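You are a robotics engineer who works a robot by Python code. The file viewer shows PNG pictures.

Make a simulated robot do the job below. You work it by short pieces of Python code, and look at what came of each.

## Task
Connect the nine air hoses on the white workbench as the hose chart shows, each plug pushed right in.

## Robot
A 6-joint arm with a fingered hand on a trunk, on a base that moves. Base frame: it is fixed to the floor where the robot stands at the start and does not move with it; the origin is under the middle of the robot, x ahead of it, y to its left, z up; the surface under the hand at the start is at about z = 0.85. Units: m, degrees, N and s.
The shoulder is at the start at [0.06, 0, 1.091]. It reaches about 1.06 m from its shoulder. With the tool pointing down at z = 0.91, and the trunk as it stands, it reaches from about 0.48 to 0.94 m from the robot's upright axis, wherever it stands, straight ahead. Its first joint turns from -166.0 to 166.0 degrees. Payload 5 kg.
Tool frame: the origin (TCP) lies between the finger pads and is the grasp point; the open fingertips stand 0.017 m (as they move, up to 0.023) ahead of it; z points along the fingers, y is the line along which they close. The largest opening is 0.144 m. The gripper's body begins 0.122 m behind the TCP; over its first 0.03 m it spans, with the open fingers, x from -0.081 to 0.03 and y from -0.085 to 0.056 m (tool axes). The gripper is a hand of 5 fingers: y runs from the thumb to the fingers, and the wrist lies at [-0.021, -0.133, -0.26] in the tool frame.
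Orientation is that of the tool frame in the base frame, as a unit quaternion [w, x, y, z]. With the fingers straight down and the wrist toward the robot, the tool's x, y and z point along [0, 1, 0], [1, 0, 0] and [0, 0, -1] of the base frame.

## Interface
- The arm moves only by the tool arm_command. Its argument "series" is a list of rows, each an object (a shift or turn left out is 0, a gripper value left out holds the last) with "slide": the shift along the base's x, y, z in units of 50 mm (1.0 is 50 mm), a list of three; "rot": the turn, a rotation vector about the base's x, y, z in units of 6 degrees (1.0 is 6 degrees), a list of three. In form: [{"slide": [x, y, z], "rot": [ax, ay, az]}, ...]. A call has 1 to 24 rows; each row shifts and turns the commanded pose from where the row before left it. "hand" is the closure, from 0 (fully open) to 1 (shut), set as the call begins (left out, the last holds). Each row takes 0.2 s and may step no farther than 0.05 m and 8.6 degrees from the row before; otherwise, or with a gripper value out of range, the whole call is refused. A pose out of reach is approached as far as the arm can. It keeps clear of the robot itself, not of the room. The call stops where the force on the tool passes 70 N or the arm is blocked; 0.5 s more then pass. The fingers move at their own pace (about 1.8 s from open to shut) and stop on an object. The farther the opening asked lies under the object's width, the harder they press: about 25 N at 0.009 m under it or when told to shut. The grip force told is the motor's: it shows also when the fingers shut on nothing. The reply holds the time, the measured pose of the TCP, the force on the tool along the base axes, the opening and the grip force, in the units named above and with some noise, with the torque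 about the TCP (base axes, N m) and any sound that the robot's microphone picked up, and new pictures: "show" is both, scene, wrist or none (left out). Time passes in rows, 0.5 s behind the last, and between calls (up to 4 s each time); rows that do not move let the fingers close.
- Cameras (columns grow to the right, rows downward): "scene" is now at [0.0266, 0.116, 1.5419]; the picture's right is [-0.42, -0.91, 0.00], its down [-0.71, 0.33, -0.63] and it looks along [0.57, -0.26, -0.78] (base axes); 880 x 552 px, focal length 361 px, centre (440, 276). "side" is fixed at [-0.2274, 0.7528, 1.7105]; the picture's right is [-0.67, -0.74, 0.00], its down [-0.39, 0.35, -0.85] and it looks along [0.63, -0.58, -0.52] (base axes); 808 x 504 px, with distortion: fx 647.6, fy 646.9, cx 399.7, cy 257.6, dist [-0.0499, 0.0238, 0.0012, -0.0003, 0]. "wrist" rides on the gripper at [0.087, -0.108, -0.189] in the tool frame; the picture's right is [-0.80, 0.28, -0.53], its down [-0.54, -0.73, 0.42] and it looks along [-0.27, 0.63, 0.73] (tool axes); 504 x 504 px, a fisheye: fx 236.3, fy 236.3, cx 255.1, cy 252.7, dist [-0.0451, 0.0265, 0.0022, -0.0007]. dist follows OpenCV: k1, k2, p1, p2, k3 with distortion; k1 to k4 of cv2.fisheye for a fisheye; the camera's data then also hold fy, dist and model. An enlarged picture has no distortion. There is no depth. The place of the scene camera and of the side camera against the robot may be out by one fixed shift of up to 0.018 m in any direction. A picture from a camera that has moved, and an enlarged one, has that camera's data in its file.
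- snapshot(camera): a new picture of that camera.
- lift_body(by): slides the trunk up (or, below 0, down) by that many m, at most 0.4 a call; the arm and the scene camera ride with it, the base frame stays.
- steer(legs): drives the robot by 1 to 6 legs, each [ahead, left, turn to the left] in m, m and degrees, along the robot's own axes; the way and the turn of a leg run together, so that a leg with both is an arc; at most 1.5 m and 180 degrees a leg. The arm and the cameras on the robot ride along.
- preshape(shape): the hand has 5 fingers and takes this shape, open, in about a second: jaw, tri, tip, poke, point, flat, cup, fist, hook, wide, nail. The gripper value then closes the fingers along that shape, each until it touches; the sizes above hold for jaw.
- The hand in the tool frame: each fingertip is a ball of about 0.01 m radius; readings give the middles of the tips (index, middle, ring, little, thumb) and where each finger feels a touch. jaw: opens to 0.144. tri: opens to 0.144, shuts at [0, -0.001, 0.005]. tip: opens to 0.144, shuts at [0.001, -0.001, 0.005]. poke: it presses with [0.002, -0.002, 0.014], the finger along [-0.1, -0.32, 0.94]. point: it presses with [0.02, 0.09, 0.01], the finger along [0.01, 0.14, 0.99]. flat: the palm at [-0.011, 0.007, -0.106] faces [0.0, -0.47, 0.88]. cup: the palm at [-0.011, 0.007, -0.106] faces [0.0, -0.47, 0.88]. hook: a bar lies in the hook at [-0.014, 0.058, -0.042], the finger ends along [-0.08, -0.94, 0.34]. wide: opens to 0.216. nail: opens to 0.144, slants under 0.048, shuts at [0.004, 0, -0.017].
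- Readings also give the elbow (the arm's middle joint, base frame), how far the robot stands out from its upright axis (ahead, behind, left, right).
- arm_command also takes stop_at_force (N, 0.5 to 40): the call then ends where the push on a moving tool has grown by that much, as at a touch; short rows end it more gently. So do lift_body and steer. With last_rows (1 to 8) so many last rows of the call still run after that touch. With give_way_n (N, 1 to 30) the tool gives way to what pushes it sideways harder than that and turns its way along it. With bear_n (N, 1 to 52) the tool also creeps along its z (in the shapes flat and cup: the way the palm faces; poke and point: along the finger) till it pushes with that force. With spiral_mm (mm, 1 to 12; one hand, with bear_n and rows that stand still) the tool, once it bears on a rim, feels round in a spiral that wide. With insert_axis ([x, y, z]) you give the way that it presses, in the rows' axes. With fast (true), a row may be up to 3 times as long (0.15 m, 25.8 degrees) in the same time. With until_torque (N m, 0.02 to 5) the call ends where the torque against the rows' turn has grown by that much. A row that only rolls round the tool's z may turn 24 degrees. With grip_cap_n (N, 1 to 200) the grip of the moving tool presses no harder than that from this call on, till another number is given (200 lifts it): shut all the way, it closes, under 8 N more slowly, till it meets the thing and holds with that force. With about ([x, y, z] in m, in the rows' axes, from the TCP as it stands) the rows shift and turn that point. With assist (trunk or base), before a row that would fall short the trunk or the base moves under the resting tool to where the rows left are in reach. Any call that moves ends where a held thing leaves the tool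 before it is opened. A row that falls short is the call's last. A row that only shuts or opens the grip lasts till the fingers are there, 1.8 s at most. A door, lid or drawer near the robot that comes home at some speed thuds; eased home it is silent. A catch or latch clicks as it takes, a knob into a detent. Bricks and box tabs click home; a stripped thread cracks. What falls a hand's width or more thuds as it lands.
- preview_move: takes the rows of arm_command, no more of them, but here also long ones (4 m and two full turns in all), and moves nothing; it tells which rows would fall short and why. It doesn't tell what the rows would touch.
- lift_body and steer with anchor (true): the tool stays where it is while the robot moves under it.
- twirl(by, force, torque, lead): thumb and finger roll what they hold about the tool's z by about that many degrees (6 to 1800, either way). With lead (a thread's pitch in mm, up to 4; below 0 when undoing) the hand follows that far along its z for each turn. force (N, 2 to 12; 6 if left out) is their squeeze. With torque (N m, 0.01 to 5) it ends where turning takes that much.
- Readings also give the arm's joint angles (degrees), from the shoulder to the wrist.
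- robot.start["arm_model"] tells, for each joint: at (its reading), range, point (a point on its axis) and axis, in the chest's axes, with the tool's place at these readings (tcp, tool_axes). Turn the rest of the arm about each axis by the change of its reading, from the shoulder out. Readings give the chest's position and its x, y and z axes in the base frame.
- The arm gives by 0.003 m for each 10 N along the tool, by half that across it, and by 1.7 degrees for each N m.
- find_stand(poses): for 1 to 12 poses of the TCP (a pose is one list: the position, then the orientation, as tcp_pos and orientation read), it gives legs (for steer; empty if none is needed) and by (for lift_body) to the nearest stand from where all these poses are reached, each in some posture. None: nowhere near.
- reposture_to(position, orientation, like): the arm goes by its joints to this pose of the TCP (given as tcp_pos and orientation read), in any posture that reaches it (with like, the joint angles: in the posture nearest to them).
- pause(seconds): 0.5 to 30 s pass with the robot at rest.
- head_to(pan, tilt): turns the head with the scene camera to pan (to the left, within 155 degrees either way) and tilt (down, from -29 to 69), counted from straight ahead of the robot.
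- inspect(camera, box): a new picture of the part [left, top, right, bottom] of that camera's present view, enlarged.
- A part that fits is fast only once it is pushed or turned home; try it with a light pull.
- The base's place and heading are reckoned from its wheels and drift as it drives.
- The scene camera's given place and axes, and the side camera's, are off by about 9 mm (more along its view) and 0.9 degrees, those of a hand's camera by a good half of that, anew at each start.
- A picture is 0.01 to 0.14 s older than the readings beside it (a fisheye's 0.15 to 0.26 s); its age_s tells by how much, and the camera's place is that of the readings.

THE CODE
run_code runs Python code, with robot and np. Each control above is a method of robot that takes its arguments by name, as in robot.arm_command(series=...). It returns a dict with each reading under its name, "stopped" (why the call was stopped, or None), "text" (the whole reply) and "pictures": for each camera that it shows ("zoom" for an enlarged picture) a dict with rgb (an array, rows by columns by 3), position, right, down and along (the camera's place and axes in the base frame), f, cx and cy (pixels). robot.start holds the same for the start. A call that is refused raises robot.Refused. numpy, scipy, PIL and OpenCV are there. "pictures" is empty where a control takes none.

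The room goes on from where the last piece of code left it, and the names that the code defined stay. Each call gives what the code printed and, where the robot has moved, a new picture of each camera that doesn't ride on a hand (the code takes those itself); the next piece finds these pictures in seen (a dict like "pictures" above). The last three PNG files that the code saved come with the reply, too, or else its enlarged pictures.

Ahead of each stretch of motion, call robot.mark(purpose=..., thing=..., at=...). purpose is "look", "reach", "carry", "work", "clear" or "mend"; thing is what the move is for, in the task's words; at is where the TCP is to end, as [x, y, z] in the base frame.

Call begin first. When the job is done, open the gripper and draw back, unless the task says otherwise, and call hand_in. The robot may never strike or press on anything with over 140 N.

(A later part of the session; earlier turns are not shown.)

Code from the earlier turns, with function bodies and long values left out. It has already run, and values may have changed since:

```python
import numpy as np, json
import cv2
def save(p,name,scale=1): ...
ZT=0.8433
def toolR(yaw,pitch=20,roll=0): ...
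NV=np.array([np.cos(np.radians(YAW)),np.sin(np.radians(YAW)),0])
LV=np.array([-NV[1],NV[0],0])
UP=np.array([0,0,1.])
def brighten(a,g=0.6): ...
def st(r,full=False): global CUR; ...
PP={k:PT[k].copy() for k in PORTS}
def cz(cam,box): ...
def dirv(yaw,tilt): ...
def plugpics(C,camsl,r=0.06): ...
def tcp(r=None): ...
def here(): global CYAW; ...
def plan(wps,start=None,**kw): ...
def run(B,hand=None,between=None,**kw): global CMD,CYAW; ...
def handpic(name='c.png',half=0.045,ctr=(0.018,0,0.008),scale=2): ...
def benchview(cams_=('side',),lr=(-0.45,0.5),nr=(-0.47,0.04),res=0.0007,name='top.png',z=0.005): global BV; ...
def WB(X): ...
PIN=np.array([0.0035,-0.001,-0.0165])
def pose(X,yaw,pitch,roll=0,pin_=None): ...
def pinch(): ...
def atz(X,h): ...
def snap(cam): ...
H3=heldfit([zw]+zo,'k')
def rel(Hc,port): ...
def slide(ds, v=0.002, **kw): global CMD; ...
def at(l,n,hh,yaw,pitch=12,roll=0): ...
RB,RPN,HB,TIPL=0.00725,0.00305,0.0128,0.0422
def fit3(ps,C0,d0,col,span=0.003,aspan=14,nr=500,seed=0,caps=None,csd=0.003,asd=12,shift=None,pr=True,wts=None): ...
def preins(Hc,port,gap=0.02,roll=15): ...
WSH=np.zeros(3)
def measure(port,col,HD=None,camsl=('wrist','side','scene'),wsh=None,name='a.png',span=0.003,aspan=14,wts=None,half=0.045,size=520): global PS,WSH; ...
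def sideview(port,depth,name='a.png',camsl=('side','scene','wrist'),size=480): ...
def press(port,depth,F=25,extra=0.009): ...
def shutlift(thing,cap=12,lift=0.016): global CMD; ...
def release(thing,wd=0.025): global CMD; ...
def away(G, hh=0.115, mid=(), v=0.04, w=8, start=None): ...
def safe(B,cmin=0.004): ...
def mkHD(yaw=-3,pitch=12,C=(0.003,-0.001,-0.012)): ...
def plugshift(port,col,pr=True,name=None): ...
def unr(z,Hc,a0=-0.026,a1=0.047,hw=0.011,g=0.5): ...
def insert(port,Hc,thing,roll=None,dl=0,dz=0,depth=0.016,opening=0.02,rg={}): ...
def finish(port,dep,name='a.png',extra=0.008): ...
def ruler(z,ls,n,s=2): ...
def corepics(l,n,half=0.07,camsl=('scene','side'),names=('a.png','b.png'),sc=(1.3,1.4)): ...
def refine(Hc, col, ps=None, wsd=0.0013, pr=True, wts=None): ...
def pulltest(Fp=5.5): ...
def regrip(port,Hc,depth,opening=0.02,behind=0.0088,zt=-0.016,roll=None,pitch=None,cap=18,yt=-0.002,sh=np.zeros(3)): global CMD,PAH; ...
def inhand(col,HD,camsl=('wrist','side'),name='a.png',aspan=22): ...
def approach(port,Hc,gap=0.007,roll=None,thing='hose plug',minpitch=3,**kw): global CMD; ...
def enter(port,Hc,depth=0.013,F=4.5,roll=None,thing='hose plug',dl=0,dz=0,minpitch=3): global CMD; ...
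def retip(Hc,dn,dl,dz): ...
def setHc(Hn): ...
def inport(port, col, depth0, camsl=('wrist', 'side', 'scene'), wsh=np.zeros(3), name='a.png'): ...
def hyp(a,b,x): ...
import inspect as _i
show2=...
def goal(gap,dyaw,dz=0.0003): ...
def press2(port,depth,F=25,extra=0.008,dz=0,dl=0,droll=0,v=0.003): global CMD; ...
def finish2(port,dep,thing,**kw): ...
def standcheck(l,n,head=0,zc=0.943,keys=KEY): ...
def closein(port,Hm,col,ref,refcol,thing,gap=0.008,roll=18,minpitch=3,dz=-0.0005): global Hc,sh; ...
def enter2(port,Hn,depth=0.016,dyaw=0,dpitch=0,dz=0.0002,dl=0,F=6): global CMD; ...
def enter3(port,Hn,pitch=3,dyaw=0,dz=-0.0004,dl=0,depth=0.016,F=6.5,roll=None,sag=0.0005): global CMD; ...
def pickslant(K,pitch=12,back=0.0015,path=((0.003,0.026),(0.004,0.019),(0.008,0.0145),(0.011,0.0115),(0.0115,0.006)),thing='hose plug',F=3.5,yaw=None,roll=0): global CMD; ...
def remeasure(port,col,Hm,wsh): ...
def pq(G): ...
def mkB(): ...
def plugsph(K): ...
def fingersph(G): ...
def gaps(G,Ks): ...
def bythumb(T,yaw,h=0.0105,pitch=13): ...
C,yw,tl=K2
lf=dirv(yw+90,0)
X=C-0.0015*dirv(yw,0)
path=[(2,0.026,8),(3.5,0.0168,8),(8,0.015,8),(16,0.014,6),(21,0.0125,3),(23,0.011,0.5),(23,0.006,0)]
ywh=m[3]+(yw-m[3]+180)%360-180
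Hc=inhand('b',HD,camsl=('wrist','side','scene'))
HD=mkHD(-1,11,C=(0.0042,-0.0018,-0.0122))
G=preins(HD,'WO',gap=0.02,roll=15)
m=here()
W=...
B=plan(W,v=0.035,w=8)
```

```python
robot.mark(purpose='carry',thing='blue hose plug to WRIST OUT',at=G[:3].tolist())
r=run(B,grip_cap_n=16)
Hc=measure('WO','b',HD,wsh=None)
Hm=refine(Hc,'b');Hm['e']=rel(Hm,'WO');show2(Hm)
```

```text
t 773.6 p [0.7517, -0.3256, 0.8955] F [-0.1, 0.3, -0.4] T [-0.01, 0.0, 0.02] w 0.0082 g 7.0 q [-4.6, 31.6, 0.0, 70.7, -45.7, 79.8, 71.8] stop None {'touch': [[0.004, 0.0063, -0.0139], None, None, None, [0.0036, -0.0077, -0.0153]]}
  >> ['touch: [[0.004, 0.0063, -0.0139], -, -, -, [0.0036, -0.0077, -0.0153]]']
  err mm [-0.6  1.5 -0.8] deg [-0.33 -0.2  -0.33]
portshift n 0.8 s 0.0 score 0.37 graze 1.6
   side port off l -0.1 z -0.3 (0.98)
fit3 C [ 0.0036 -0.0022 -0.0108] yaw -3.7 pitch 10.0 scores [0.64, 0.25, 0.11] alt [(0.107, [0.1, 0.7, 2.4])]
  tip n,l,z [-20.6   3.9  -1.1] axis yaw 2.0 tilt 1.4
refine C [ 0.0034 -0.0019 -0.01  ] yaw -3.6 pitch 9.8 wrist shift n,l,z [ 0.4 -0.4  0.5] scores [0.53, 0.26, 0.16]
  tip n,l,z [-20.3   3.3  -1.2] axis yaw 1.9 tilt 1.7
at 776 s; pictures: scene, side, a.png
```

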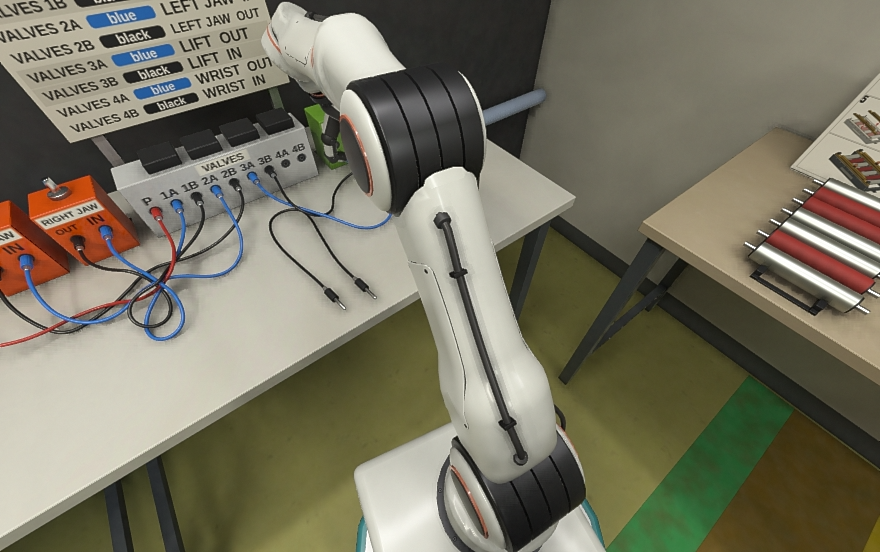

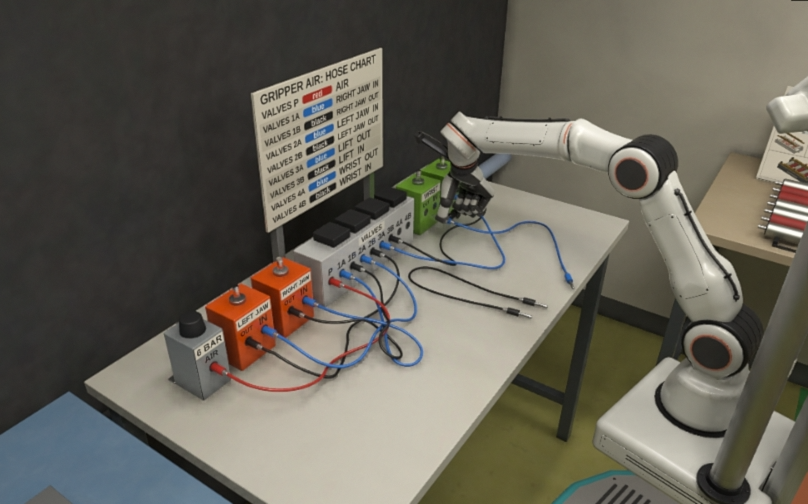

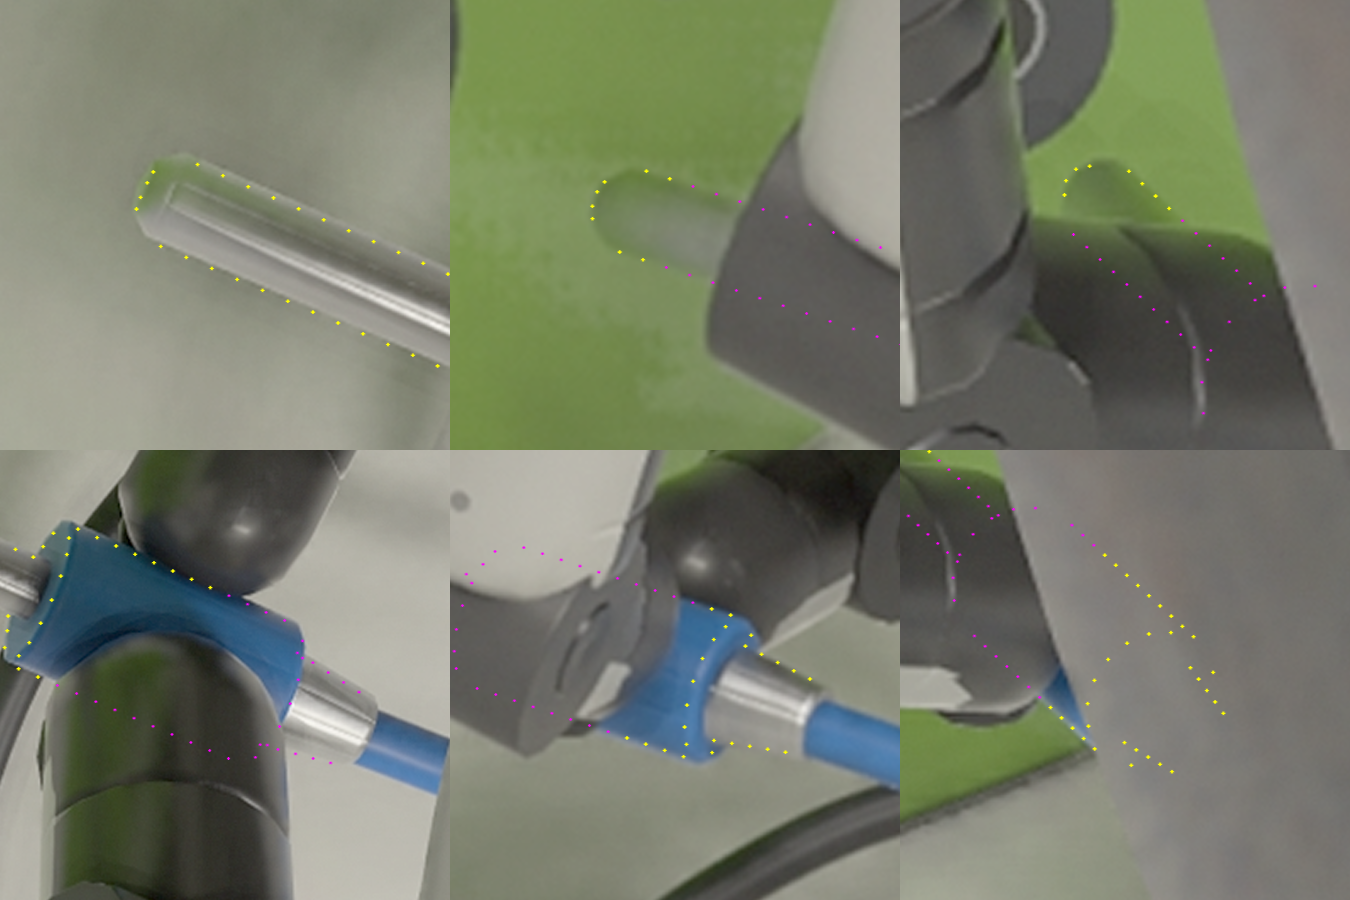

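```python
Hn=closein('WO',Hm,'b',None,None,'blue hose plug',gap=0.007,roll=15,minpitch=3,dz=-0.0003)
print(here())
```

```text
rows 3 end q [ -5.  36.   0.  63. -48.  86.  70.] err 0.0000 margins [159.  82.  61. 116.  78. 100.] j6min 80 maxstep 3.0 wrist n max -0.108
  clearance to boxes [('thenar', 35), ('thIP', 38), ('thTip', 39)] to bench [('ixTip', 46), ('ixDIP', 46)]
PREVIEW: every row is in reach
t 778.6 p [0.7657, -0.3238, 0.897] F [0.5, 0.2, -0.2] T [-0.01, -0.03, 0.02] w 0.0075 g 7.0 q [-4.7, 35.8, 0.0, 63.6, -47.3, 85.5, 69.6] stop None {'touch': [[0.0006, 0.0057, -0.0096], None, None, None, [0.0041, -0.0078, -0.0124]]}
  >> ['touch: [[0.0006, 0.0057, -0.0096], -, -, -, [0.0041, -0.0078, -0.0124]]']
  err mm [ 1.   0.5 -0.7] deg [0.47 0.35 0.07]
portshift n -1.3 s 1.8 score 0.08 graze -3.8
  port not found in wrist, keeping old shift
   side port off l -0.1 z -0.2 (0.93)
fit3 C [ 0.0034 -0.002  -0.0102] yaw -4.0 pitch 11.0 scores [0.67, 0.24, 0.01] alt [(0.012, [0.1, 0.5, 1.7])]
  tip n,l,z [-6.4  1.5 -1.9] axis yaw 1.0 tilt -0.8
refine C [ 0.0033 -0.0019 -0.0098] yaw -4.0 pitch 10.6 wrist shift n,l,z [-0.1 -0.1  0.5] scores [0.54, 0.25, 0.01]
  tip n,l,z [-6.5  1.3 -1.5] axis yaw 0.9 tilt -0.4
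[ 0.7657 -0.3238  0.897  10.2649  9.1415 15.0434]
at 779 s; pictures: scene, side, a.png
```

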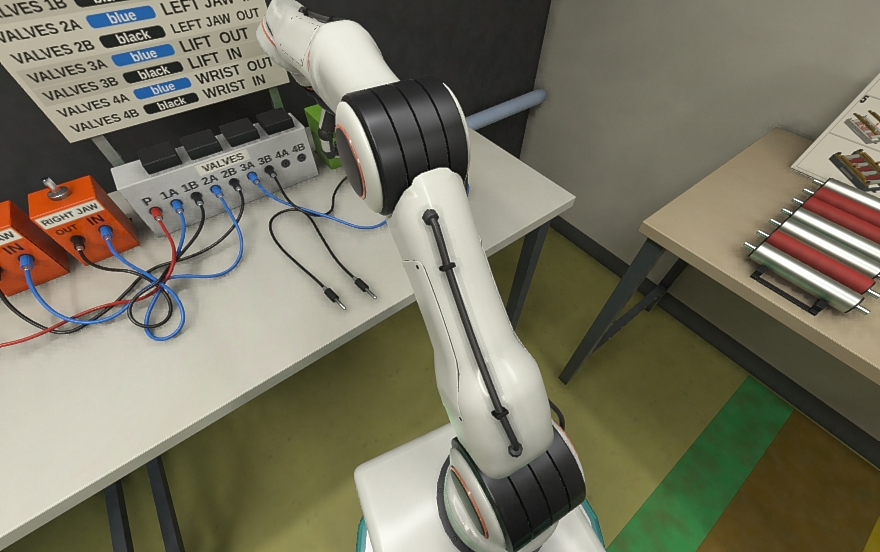

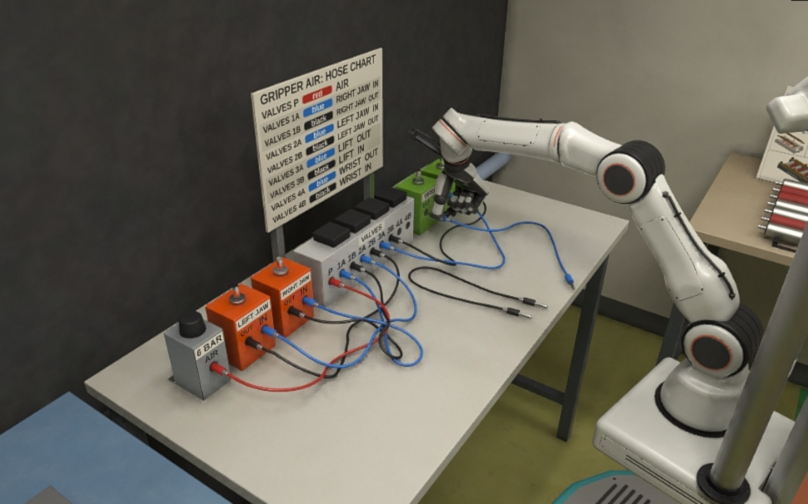

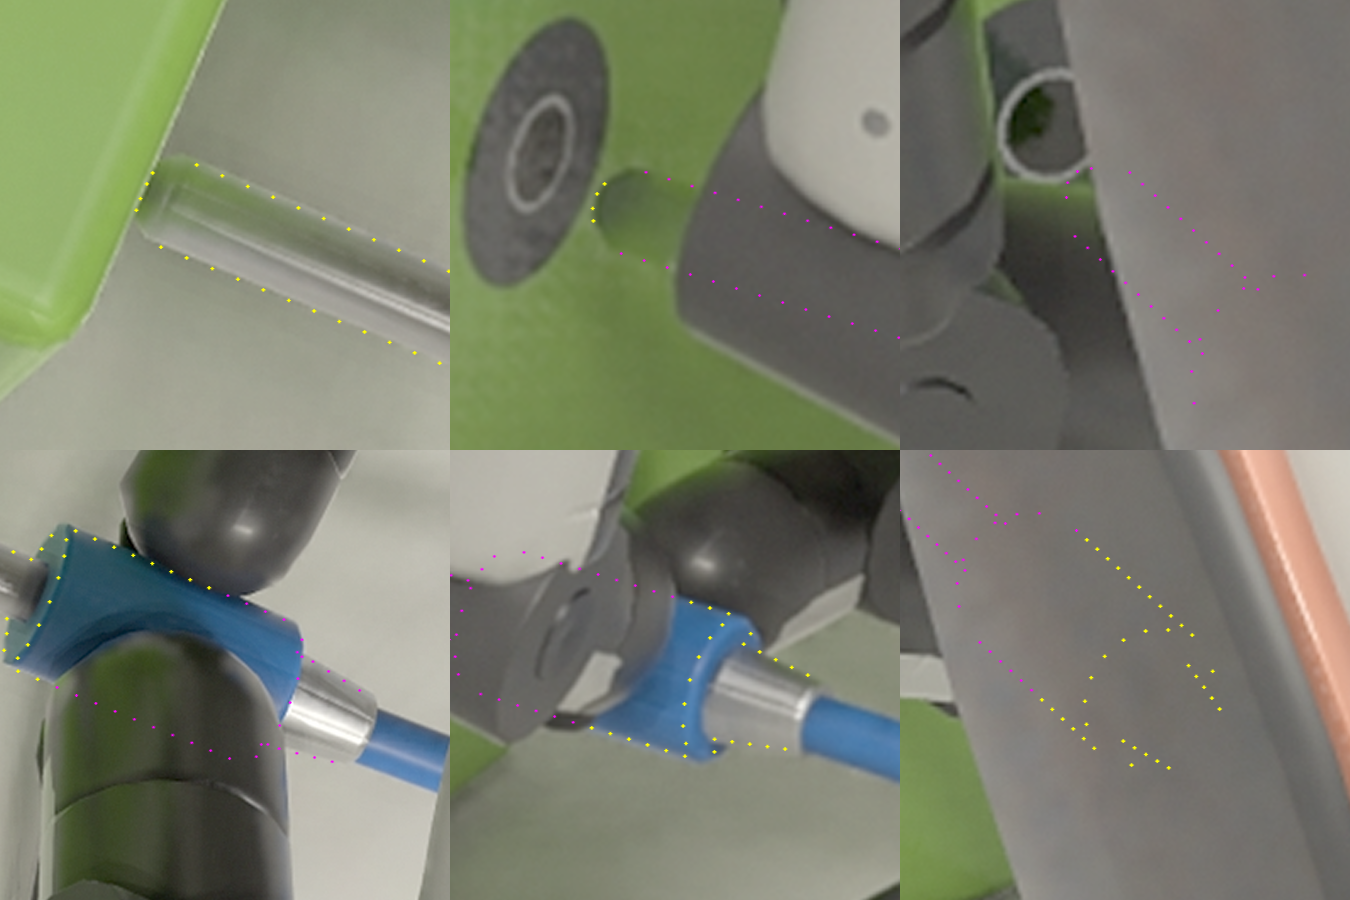

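```python
e=enter3('WO',Hn,pitch=9.0,dyaw=-0.7,dz=0.0002,dl=-0.0002,sag=0.0003,depth=0.016)
```

```text
clearance to boxes [('thIP', 14), ('thenar', 15), ('thTip', 15)] to bench [('ixDIP', 47), ('ixTip', 48)]
t 781.5 p [0.7839, -0.3198, 0.8985] F [-0.1, -0.4, -0.2] T [0.0, -0.04, 0.05] w 0.007 g 16.2 q [-5.0, 40.1, 0.0, 56.6, -48.4, 89.1, 67.8] stop stopped in row 10: the force on the tool changed by as much as was asked; the commanded pose now lies on the row's line, as far along as the tool got {'touch': [[0.0011, 0.0056, -0.0098], None, None, None, [0.0008, -0.0076, -0.0108]]}
  >> ['touch: [[0.0011, 0.0056, -0.0098], -, -, -, [0.0008, -0.0076, -0.0108]]']
  depth, centre l,z [12.2  0.3  0.3] F n,l,z [-0.2 -0.4 -0.2]
at 782 s; pictures: scene, side, a.png
```

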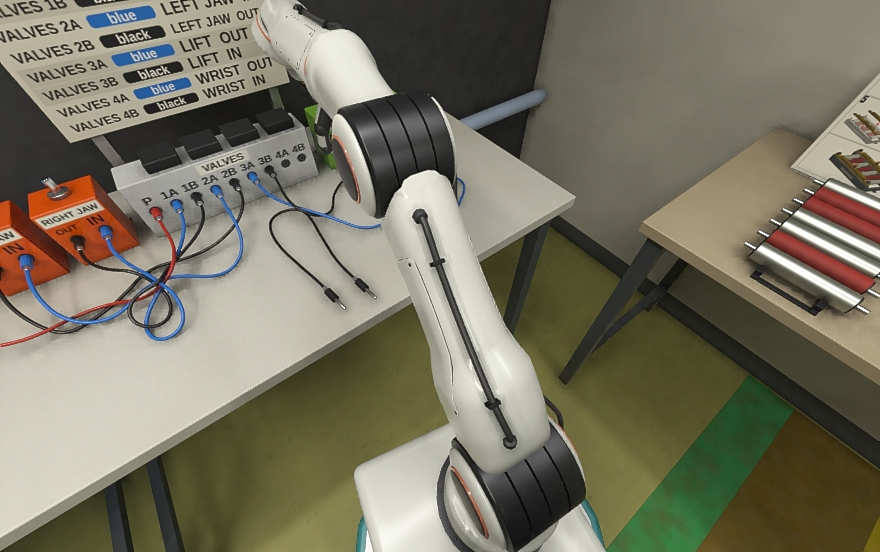

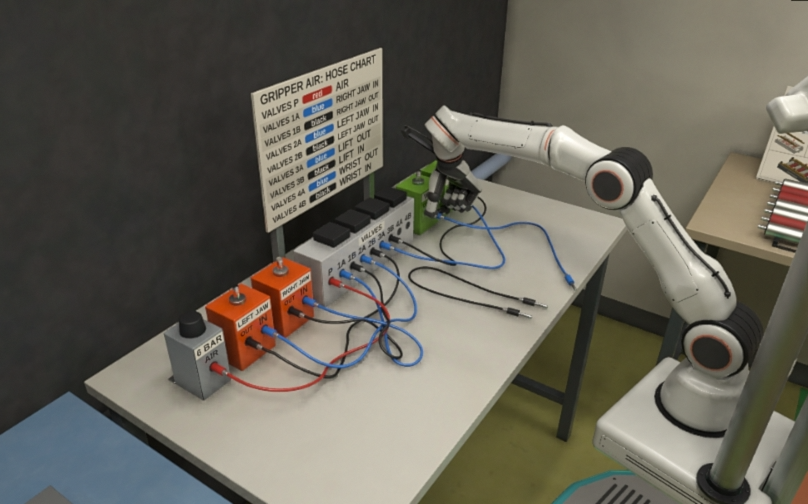

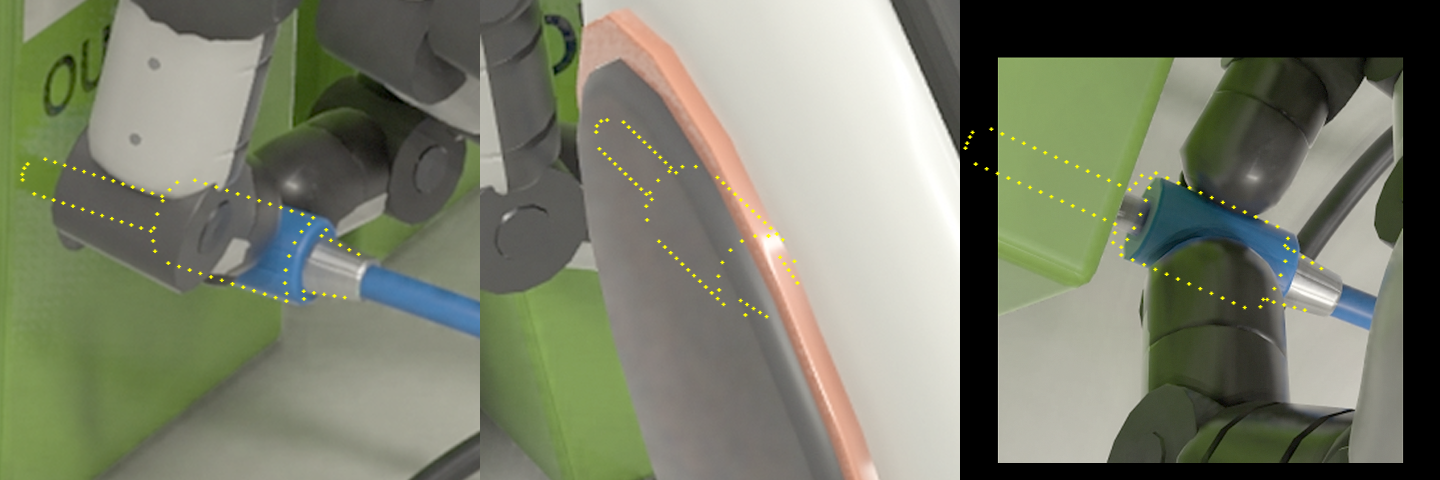

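```python
dep,Cp,dp=inport('WO','b',0.011,camsl=('wrist','side'),wsh=WSH)
print(WSH,here(),CUR['fingertips'])
```

```text
inport depth 8.5 yaw -2.2 tilt -1.9 centre off l,z [1.4 1.2] [np.float64(0.26), np.float64(0.26), np.float64(0.26), np.float64(0.26)]
[0.0008 0.0002 0.    ] [ 0.7839 -0.3198  0.8985  9.9072  9.1923 14.9366] [[0.0048, 0.0123, -0.0163], [-0.0119, -0.0039, -0.083], [-0.035, -0.0062, -0.0934], [-0.0528, -0.0081, -0.0993], [0.0022, -0.0156, -0.0183]]
at 782 s; pictures: a.png
```

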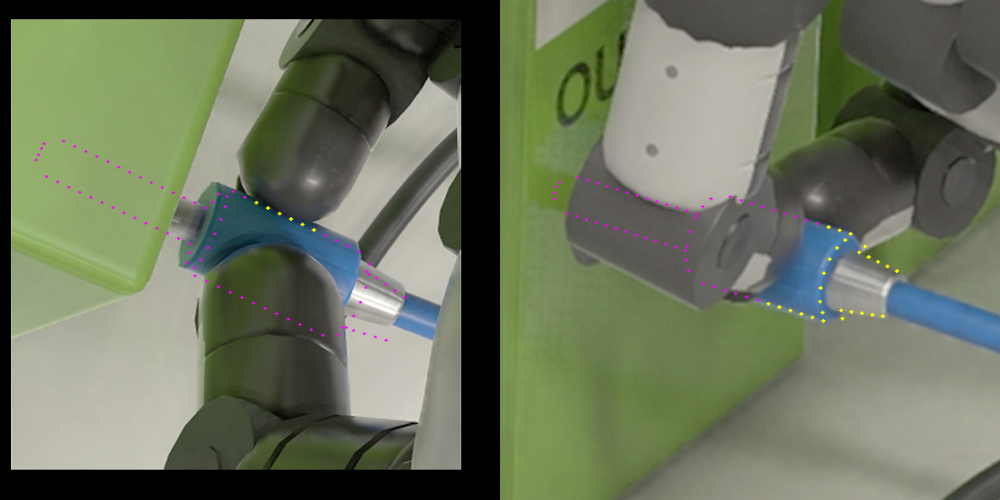

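```python
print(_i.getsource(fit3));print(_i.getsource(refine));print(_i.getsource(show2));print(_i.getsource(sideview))
H3=remeasure('WO','b',Hn,WSH);show2(H3)
print(CUR['text'])
```

```text
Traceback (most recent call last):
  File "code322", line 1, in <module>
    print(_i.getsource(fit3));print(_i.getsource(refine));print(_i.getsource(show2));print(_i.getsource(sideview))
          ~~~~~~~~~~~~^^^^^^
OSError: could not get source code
at 782 s; pictures: none, as the robot has not moved
```

```python
H3=remeasure('WO','b',Hn,WSH);show2(H3)
print(CUR['text'])
```

```text
fit3 C [ 0.0015 -0.0028 -0.0113] yaw -7.7 pitch 8.2 scores [0.31, 0.22, 0.1] alt []
  tip n,l,z [10.1  3.7  3.3] axis yaw 3.6 tilt 2.9
refine C [ 0.0018 -0.0014 -0.0117] yaw -10.3 pitch 8.8 wrist shift n,l,z [ 0.2  1.2 -0.5] scores [0.16, 0.24, 0.1]
  tip n,l,z [10.2  5.5  2.9] axis yaw 6.2 tilt 3.0
t: 781.5
tcp_pos: [0.7839, -0.3198, 0.8985]
orientation: [-0.136, 0.986, 0.075, 0.068]
wrist_force: [-0.1, -0.4, -0.2]
torque: [0.0, -0.04, 0.05]
gripper_width: 0.007
finger_force: 16.2
shape: nail
fingertips: [[0.0048, 0.0123, -0.0163], [-0.0119, -0.0039, -0.083], [-0.035, -0.0062, -0.0934], [-0.0528, -0.0081, -0.0993], [0.0022, -0.0156, -0.0183]]
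touch: [[0.0011, 0.0056, -0.0098], -, -, -, [0.0008, -0.0076, -0.0108]]
joint angles: [-5.0, 40.1, 0.0, 56.6, -48.4, 89.1, 67.8]
elbow: [0.3011, -0.3096, 1.1906]
joints allow a turn about the tool's z of: [20.0, -60.0]
trunk travel left (down, up): [-0.352, 0.238]
robot x, y, heading: [-0.0153, -0.334, 0.5]
stands out: [0.859, 0.319, 0.319, 0.319]
chest position: [-0.014, -0.3345, 0.9422]
chest axes: [[1.0, 0.0094, -0.0016], [-0.0094, 1.0, -0.0005], [0.0016, 0.0005, 1.0]]
head pan, tilt: [-24.7, 51.1]
stopped in row 10: the force on the tool changed by as much as was asked; the commanded pose now lies on the row's line, as far along as the tool got
at 782 s; pictures: a.png
```

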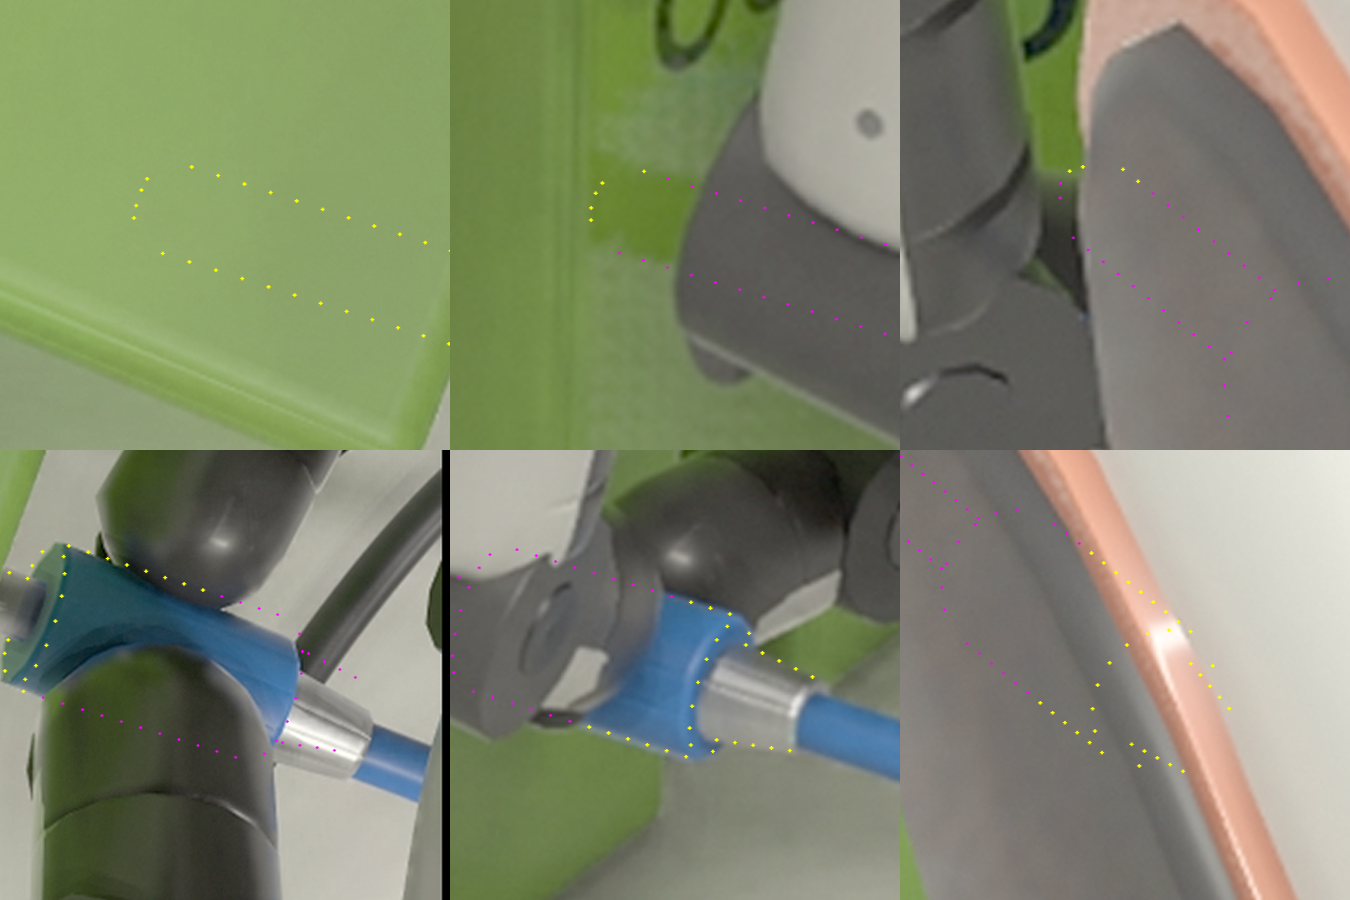

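```python
r=slide([(0.0055,-0.0002,0)],v=0.002,stop_at_force=7)
p,R=tcp();print((np.array([NV,LV,UP])@(p+R@Hn['C']-PP['WO'])*1000+[TIPL*1000,0,0]).round(1))
sideview('WO',0.0145,name='a.png')
```

```text
t 782.7 p [0.7887, -0.3206, 0.8975] F [-4.8, 0.7, 0.8] T [0.0, -0.07, 0.08] w 0.0071 g 16.0 q [-5.0, 41.0, 0.0, 55.2, -48.6, 89.7, 67.4] stop None {'touch': [[0.0012, 0.0047, -0.0099], None, None, None, [0.0038, -0.0081, -0.0098]]}
  >> ['touch: [[0.0012, 0.0047, -0.0099], -, -, -, [0.0038, -0.0081, -0.0098]]']
  err mm [-0.6 -1.9 -1. ] deg [-0.09  0.01  0.14]
  moved n,l,z [ 4.5 -1.9 -1. ] F n,l,z [-4.5  1.8  0.8]
[16.7 -1.5 -1.3]
at 783 s; pictures: scene, side, a.png
```

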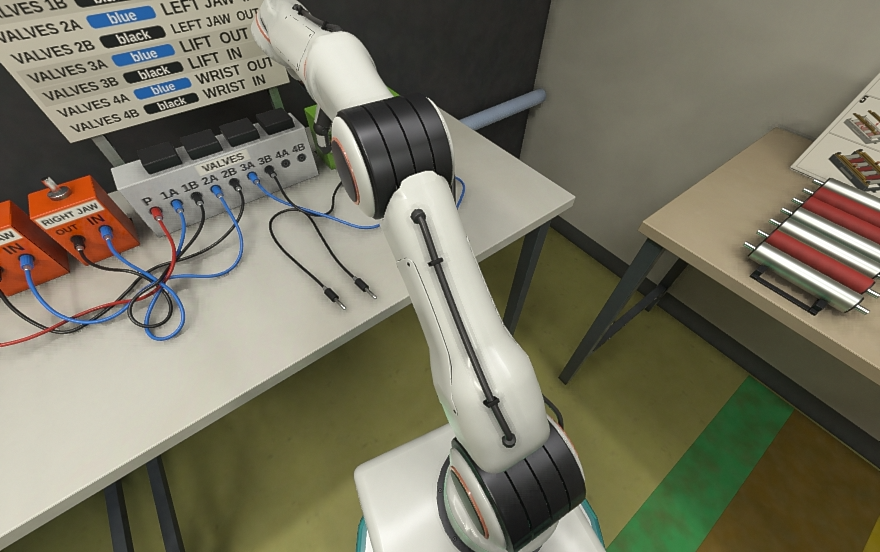

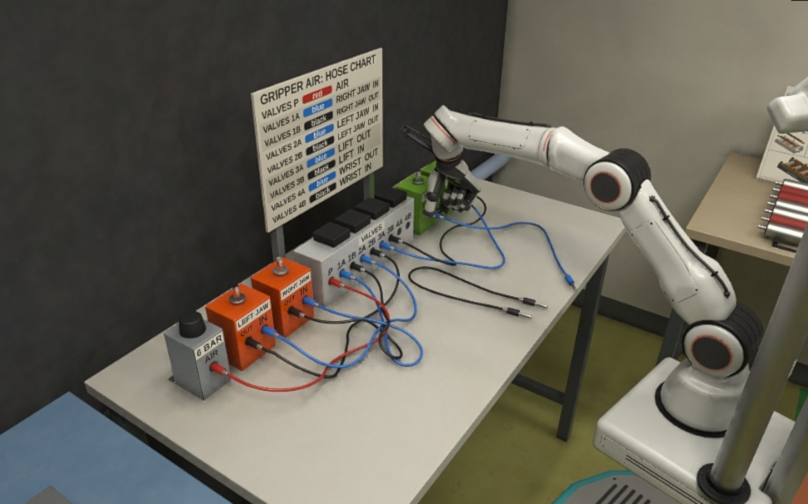

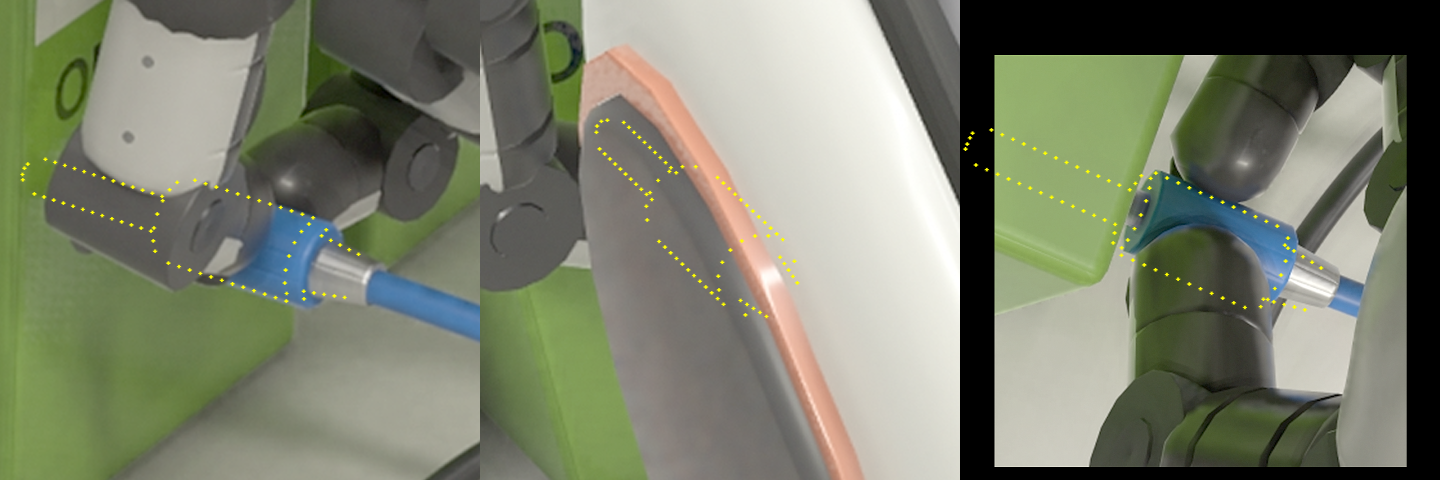

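```python
r=slide([(0,0.0018,0.0013),(0.003,0,0)],v=0.002,stop_at_force=6)
p,R=tcp();print((np.array([NV,LV,UP])@(p+R@Hn['C']-PP['WO'])*1000+[TIPL*1000,0,0]).round(1))
sideview('WO',0.0145,name='a.png',camsl=('side','wrist'))
```

```text
t 784.0 p [0.7923, -0.3191, 0.8998] F [-1.8, -1.4, 1.0] T [-0.01, -0.06, 0.04] w 0.0076 g 16.5 q [-5.2, 41.8, 0.0, 53.6, -49.0, 90.7, 66.9] stop None {'touch': [[0.0012, 0.0046, -0.0107], None, None, None, [0.0016, -0.0086, -0.0101]]}
  >> ['touch: [[0.0012, 0.0046, -0.0107], -, -, -, [0.0016, -0.0086, -0.0101]]']
  err mm [ 1.1 -1.   1. ] deg [-0.01 -0.12  0.01]
  moved n,l,z [3.9 0.6 2.3] F n,l,z [-2.1 -0.9  1. ]
[20.6 -0.9  1. ]
at 784 s; pictures: scene, side, a.png
```

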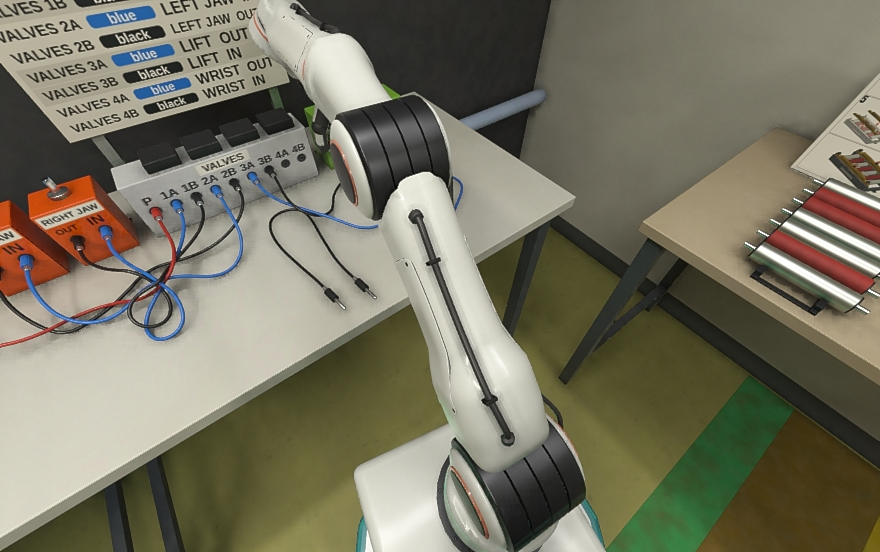

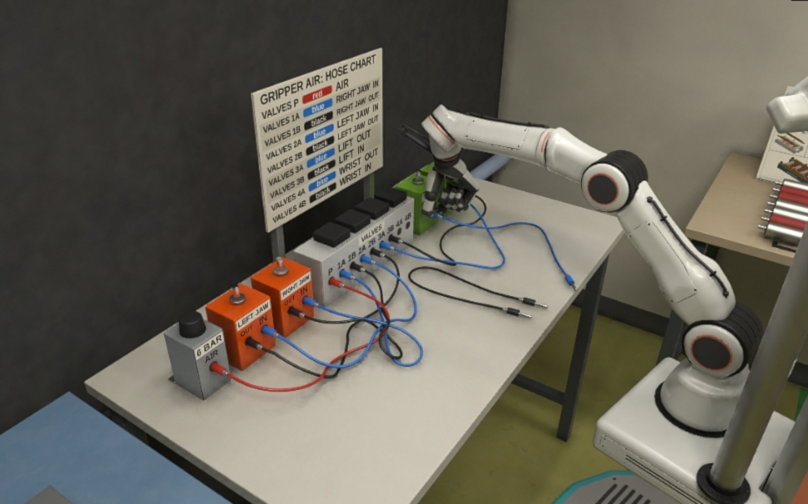

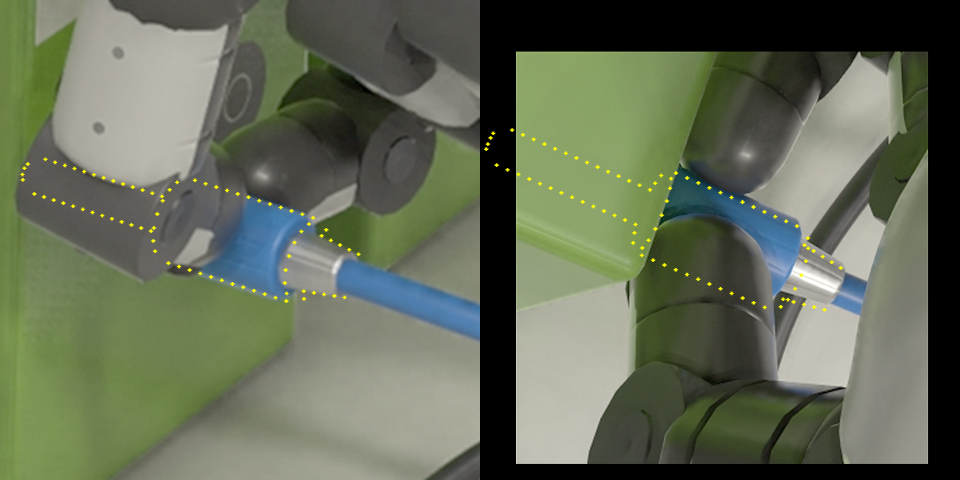

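```python
dep,Cp,dp=inport('WO','b',0.017,camsl=('side',),name='b.png')
if 0.0145<dep<0.0195:
    r=regrip('WO',Hn,dep,behind=0.0096,zt=-0.016,cap=15,pitch=11,roll=17)
    sideview('WO',dep,name='a.png',camsl=('side','wrist'))
```

```text
inport depth 18.7 yaw 7.3 tilt 4.5 centre off l,z [-3.4 -2.1] [np.float64(0.28), np.float64(0.28), np.float64(0.27), np.float64(0.27)]
t 786.5 p [0.7683, -0.3218, 0.8939] F [0.1, 0.0, 0.4] T [-0.02, 0.02, 0.01] w 0.0204 g 0.1 q [-4.0, 34.6, 0.0, 66.3, -43.4, 80.6, 70.0] stop None {}
  err mm [-0.5 -0.   1.2] deg [-0.07 -0.05 -0.17]
t 788.2 p [0.7679, -0.3214, 0.8937] F [-0.3, -0.8, -0.5] T [-0.03, 0.0, -0.02] w 0.0036 g 14.8 q [-4.0, 34.6, 0.0, 66.3, -43.4, 80.7, 70.0] stop None {'touch': [[0.0056, 0.0026, -0.0164], None, None, None, [0.0038, -0.0047, -0.0173]]}
  tips [0.0048, 0.0101, -0.0163] [0.0032, -0.0137, -0.0175] ['touch: [[0.0056, 0.0026, -0.0164], -, -, -, [0.0038, -0.0047, -0.0173]]']
  port axis in tool [ 0.0047 -0.0011 -0.0151]
at 788 s; pictures: scene, side, b.png, a.png
```

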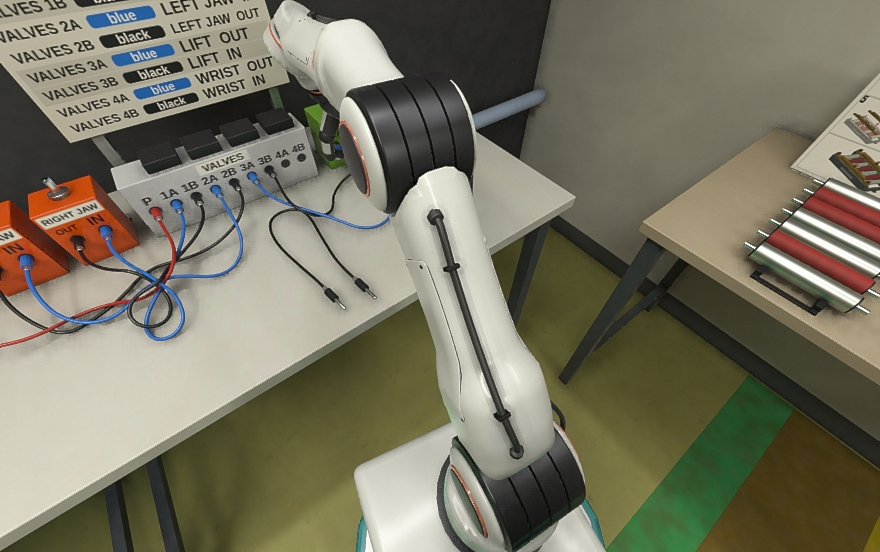

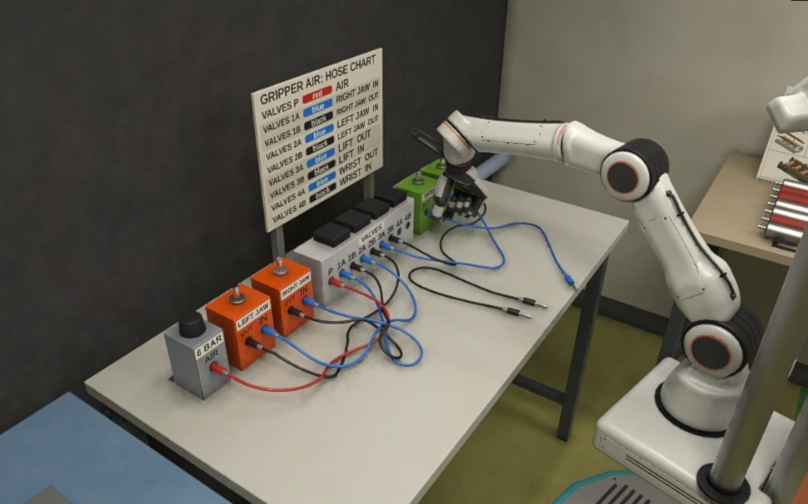

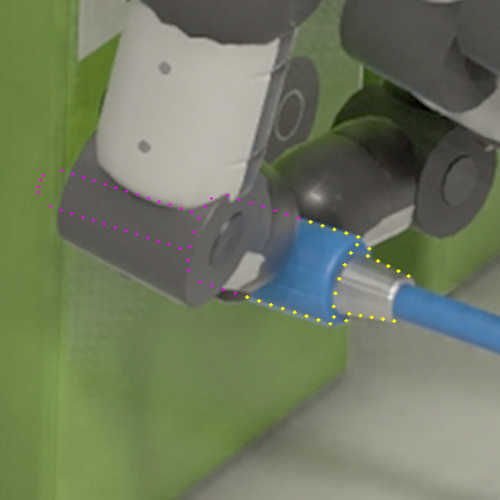

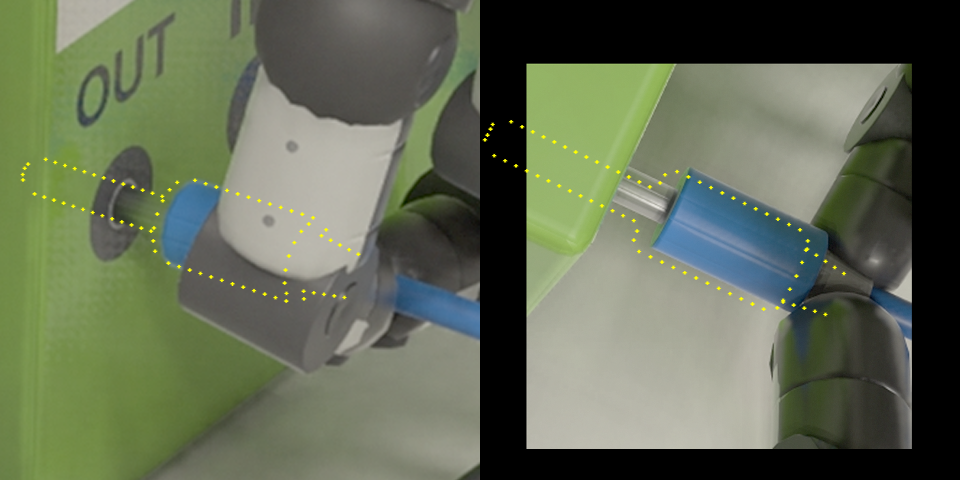

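```python
sn=finish2('WO',0.0162,'blue hose plug',dz=0.0005,dl=0.0)
```

```text
t 790.1 p [0.7842, -0.3177, 0.8919] F [-20.8, -3.9, 0.7] T [0.13, -0.29, -0.18] w 0.0033 g 14.9 q [-4.2, 38.4, 0.0, 60.4, -44.1, 83.7, 68.7] stop None {'touch': [[0.0086, 0.0056, -0.0158], None, None, None, [0.0017, -0.005, -0.0176]], 'heard': 'snap'}
  >> ['touch: [[0.0086, 0.0056, -0.0158], -, -, -, [0.0017, -0.005, -0.0176]]', 'heard: snap']
  err mm [-4.3 -1.3 -2.3] deg [-0.55 -0.04  0.4 ]
  moved n,l,z [16.7 -0.3 -1.8] F n,l,z [-21.1   1.1   0.7]
snap True
t 791.4 p [0.78, -0.3175, 0.8934] F [6.6, -0.3, -0.8] T [-0.05, 0.14, -0.02] w 0.0032 g 15.4 q [-4.2, 36.9, 0.0, 62.4, -43.9, 82.7, 68.9] stop None {'touch': [[0.006, 0.0026, -0.0175], None, None, None, [0.0044, -0.0055, -0.0176]]}
  >> ['touch: [[0.006, 0.0026, -0.0175], -, -, -, [0.0044, -0.0055, -0.0176]]']
  err mm [7.5 3.  1.5] deg [ 0.65  0.04 -0.43]
  moved n,l,z [-4.   1.2  1.5] F n,l,z [ 6.3 -1.8 -0.8]
pull 6.3
at 791 s; pictures: scene, side, a.png
```

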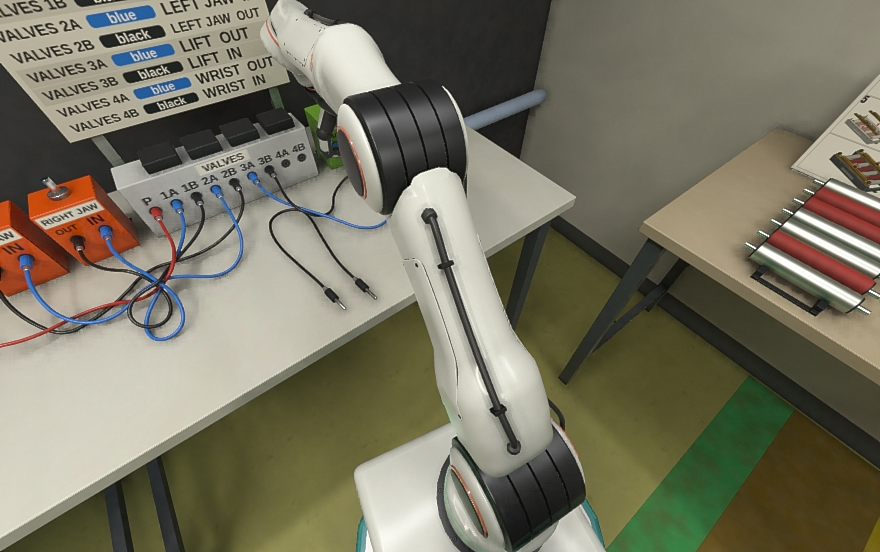

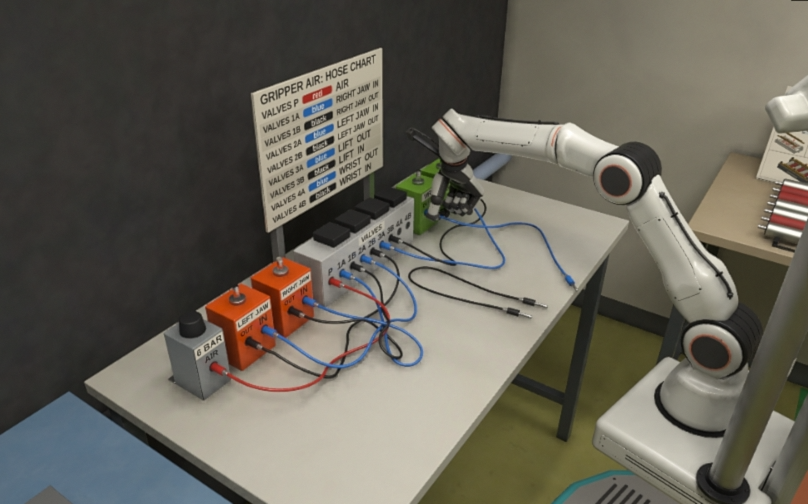

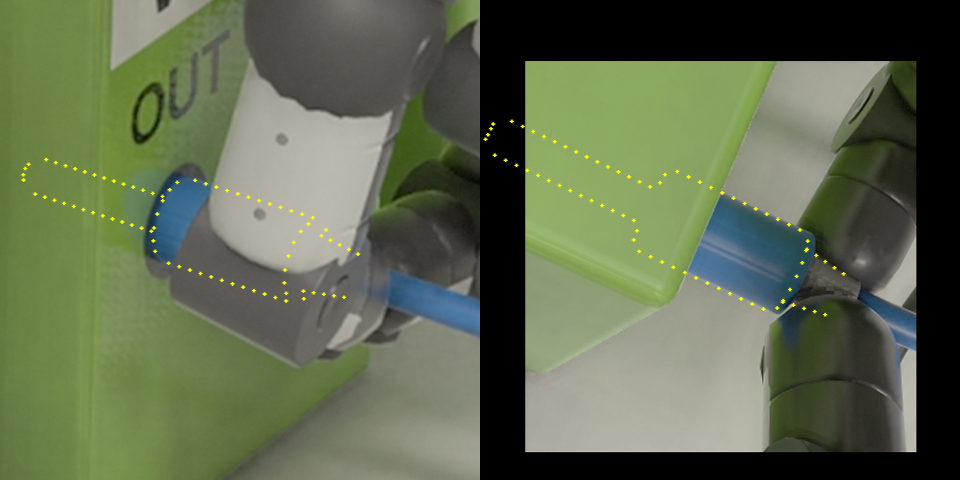

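```python
o=benchview(('side',),(-0.70,-0.05),(-0.48,0.04),0.0007,name=None)
save(o[0],'a.png')
z=cz('side',[500,210,620,310]);save(z['rgb'],'b.png')
s3=snap('wrist');save(cv2.resize(s3['rgb'],(900,900)),'c.png')
```

```text
at 791 s; pictures: a.png, b.png, c.png
```

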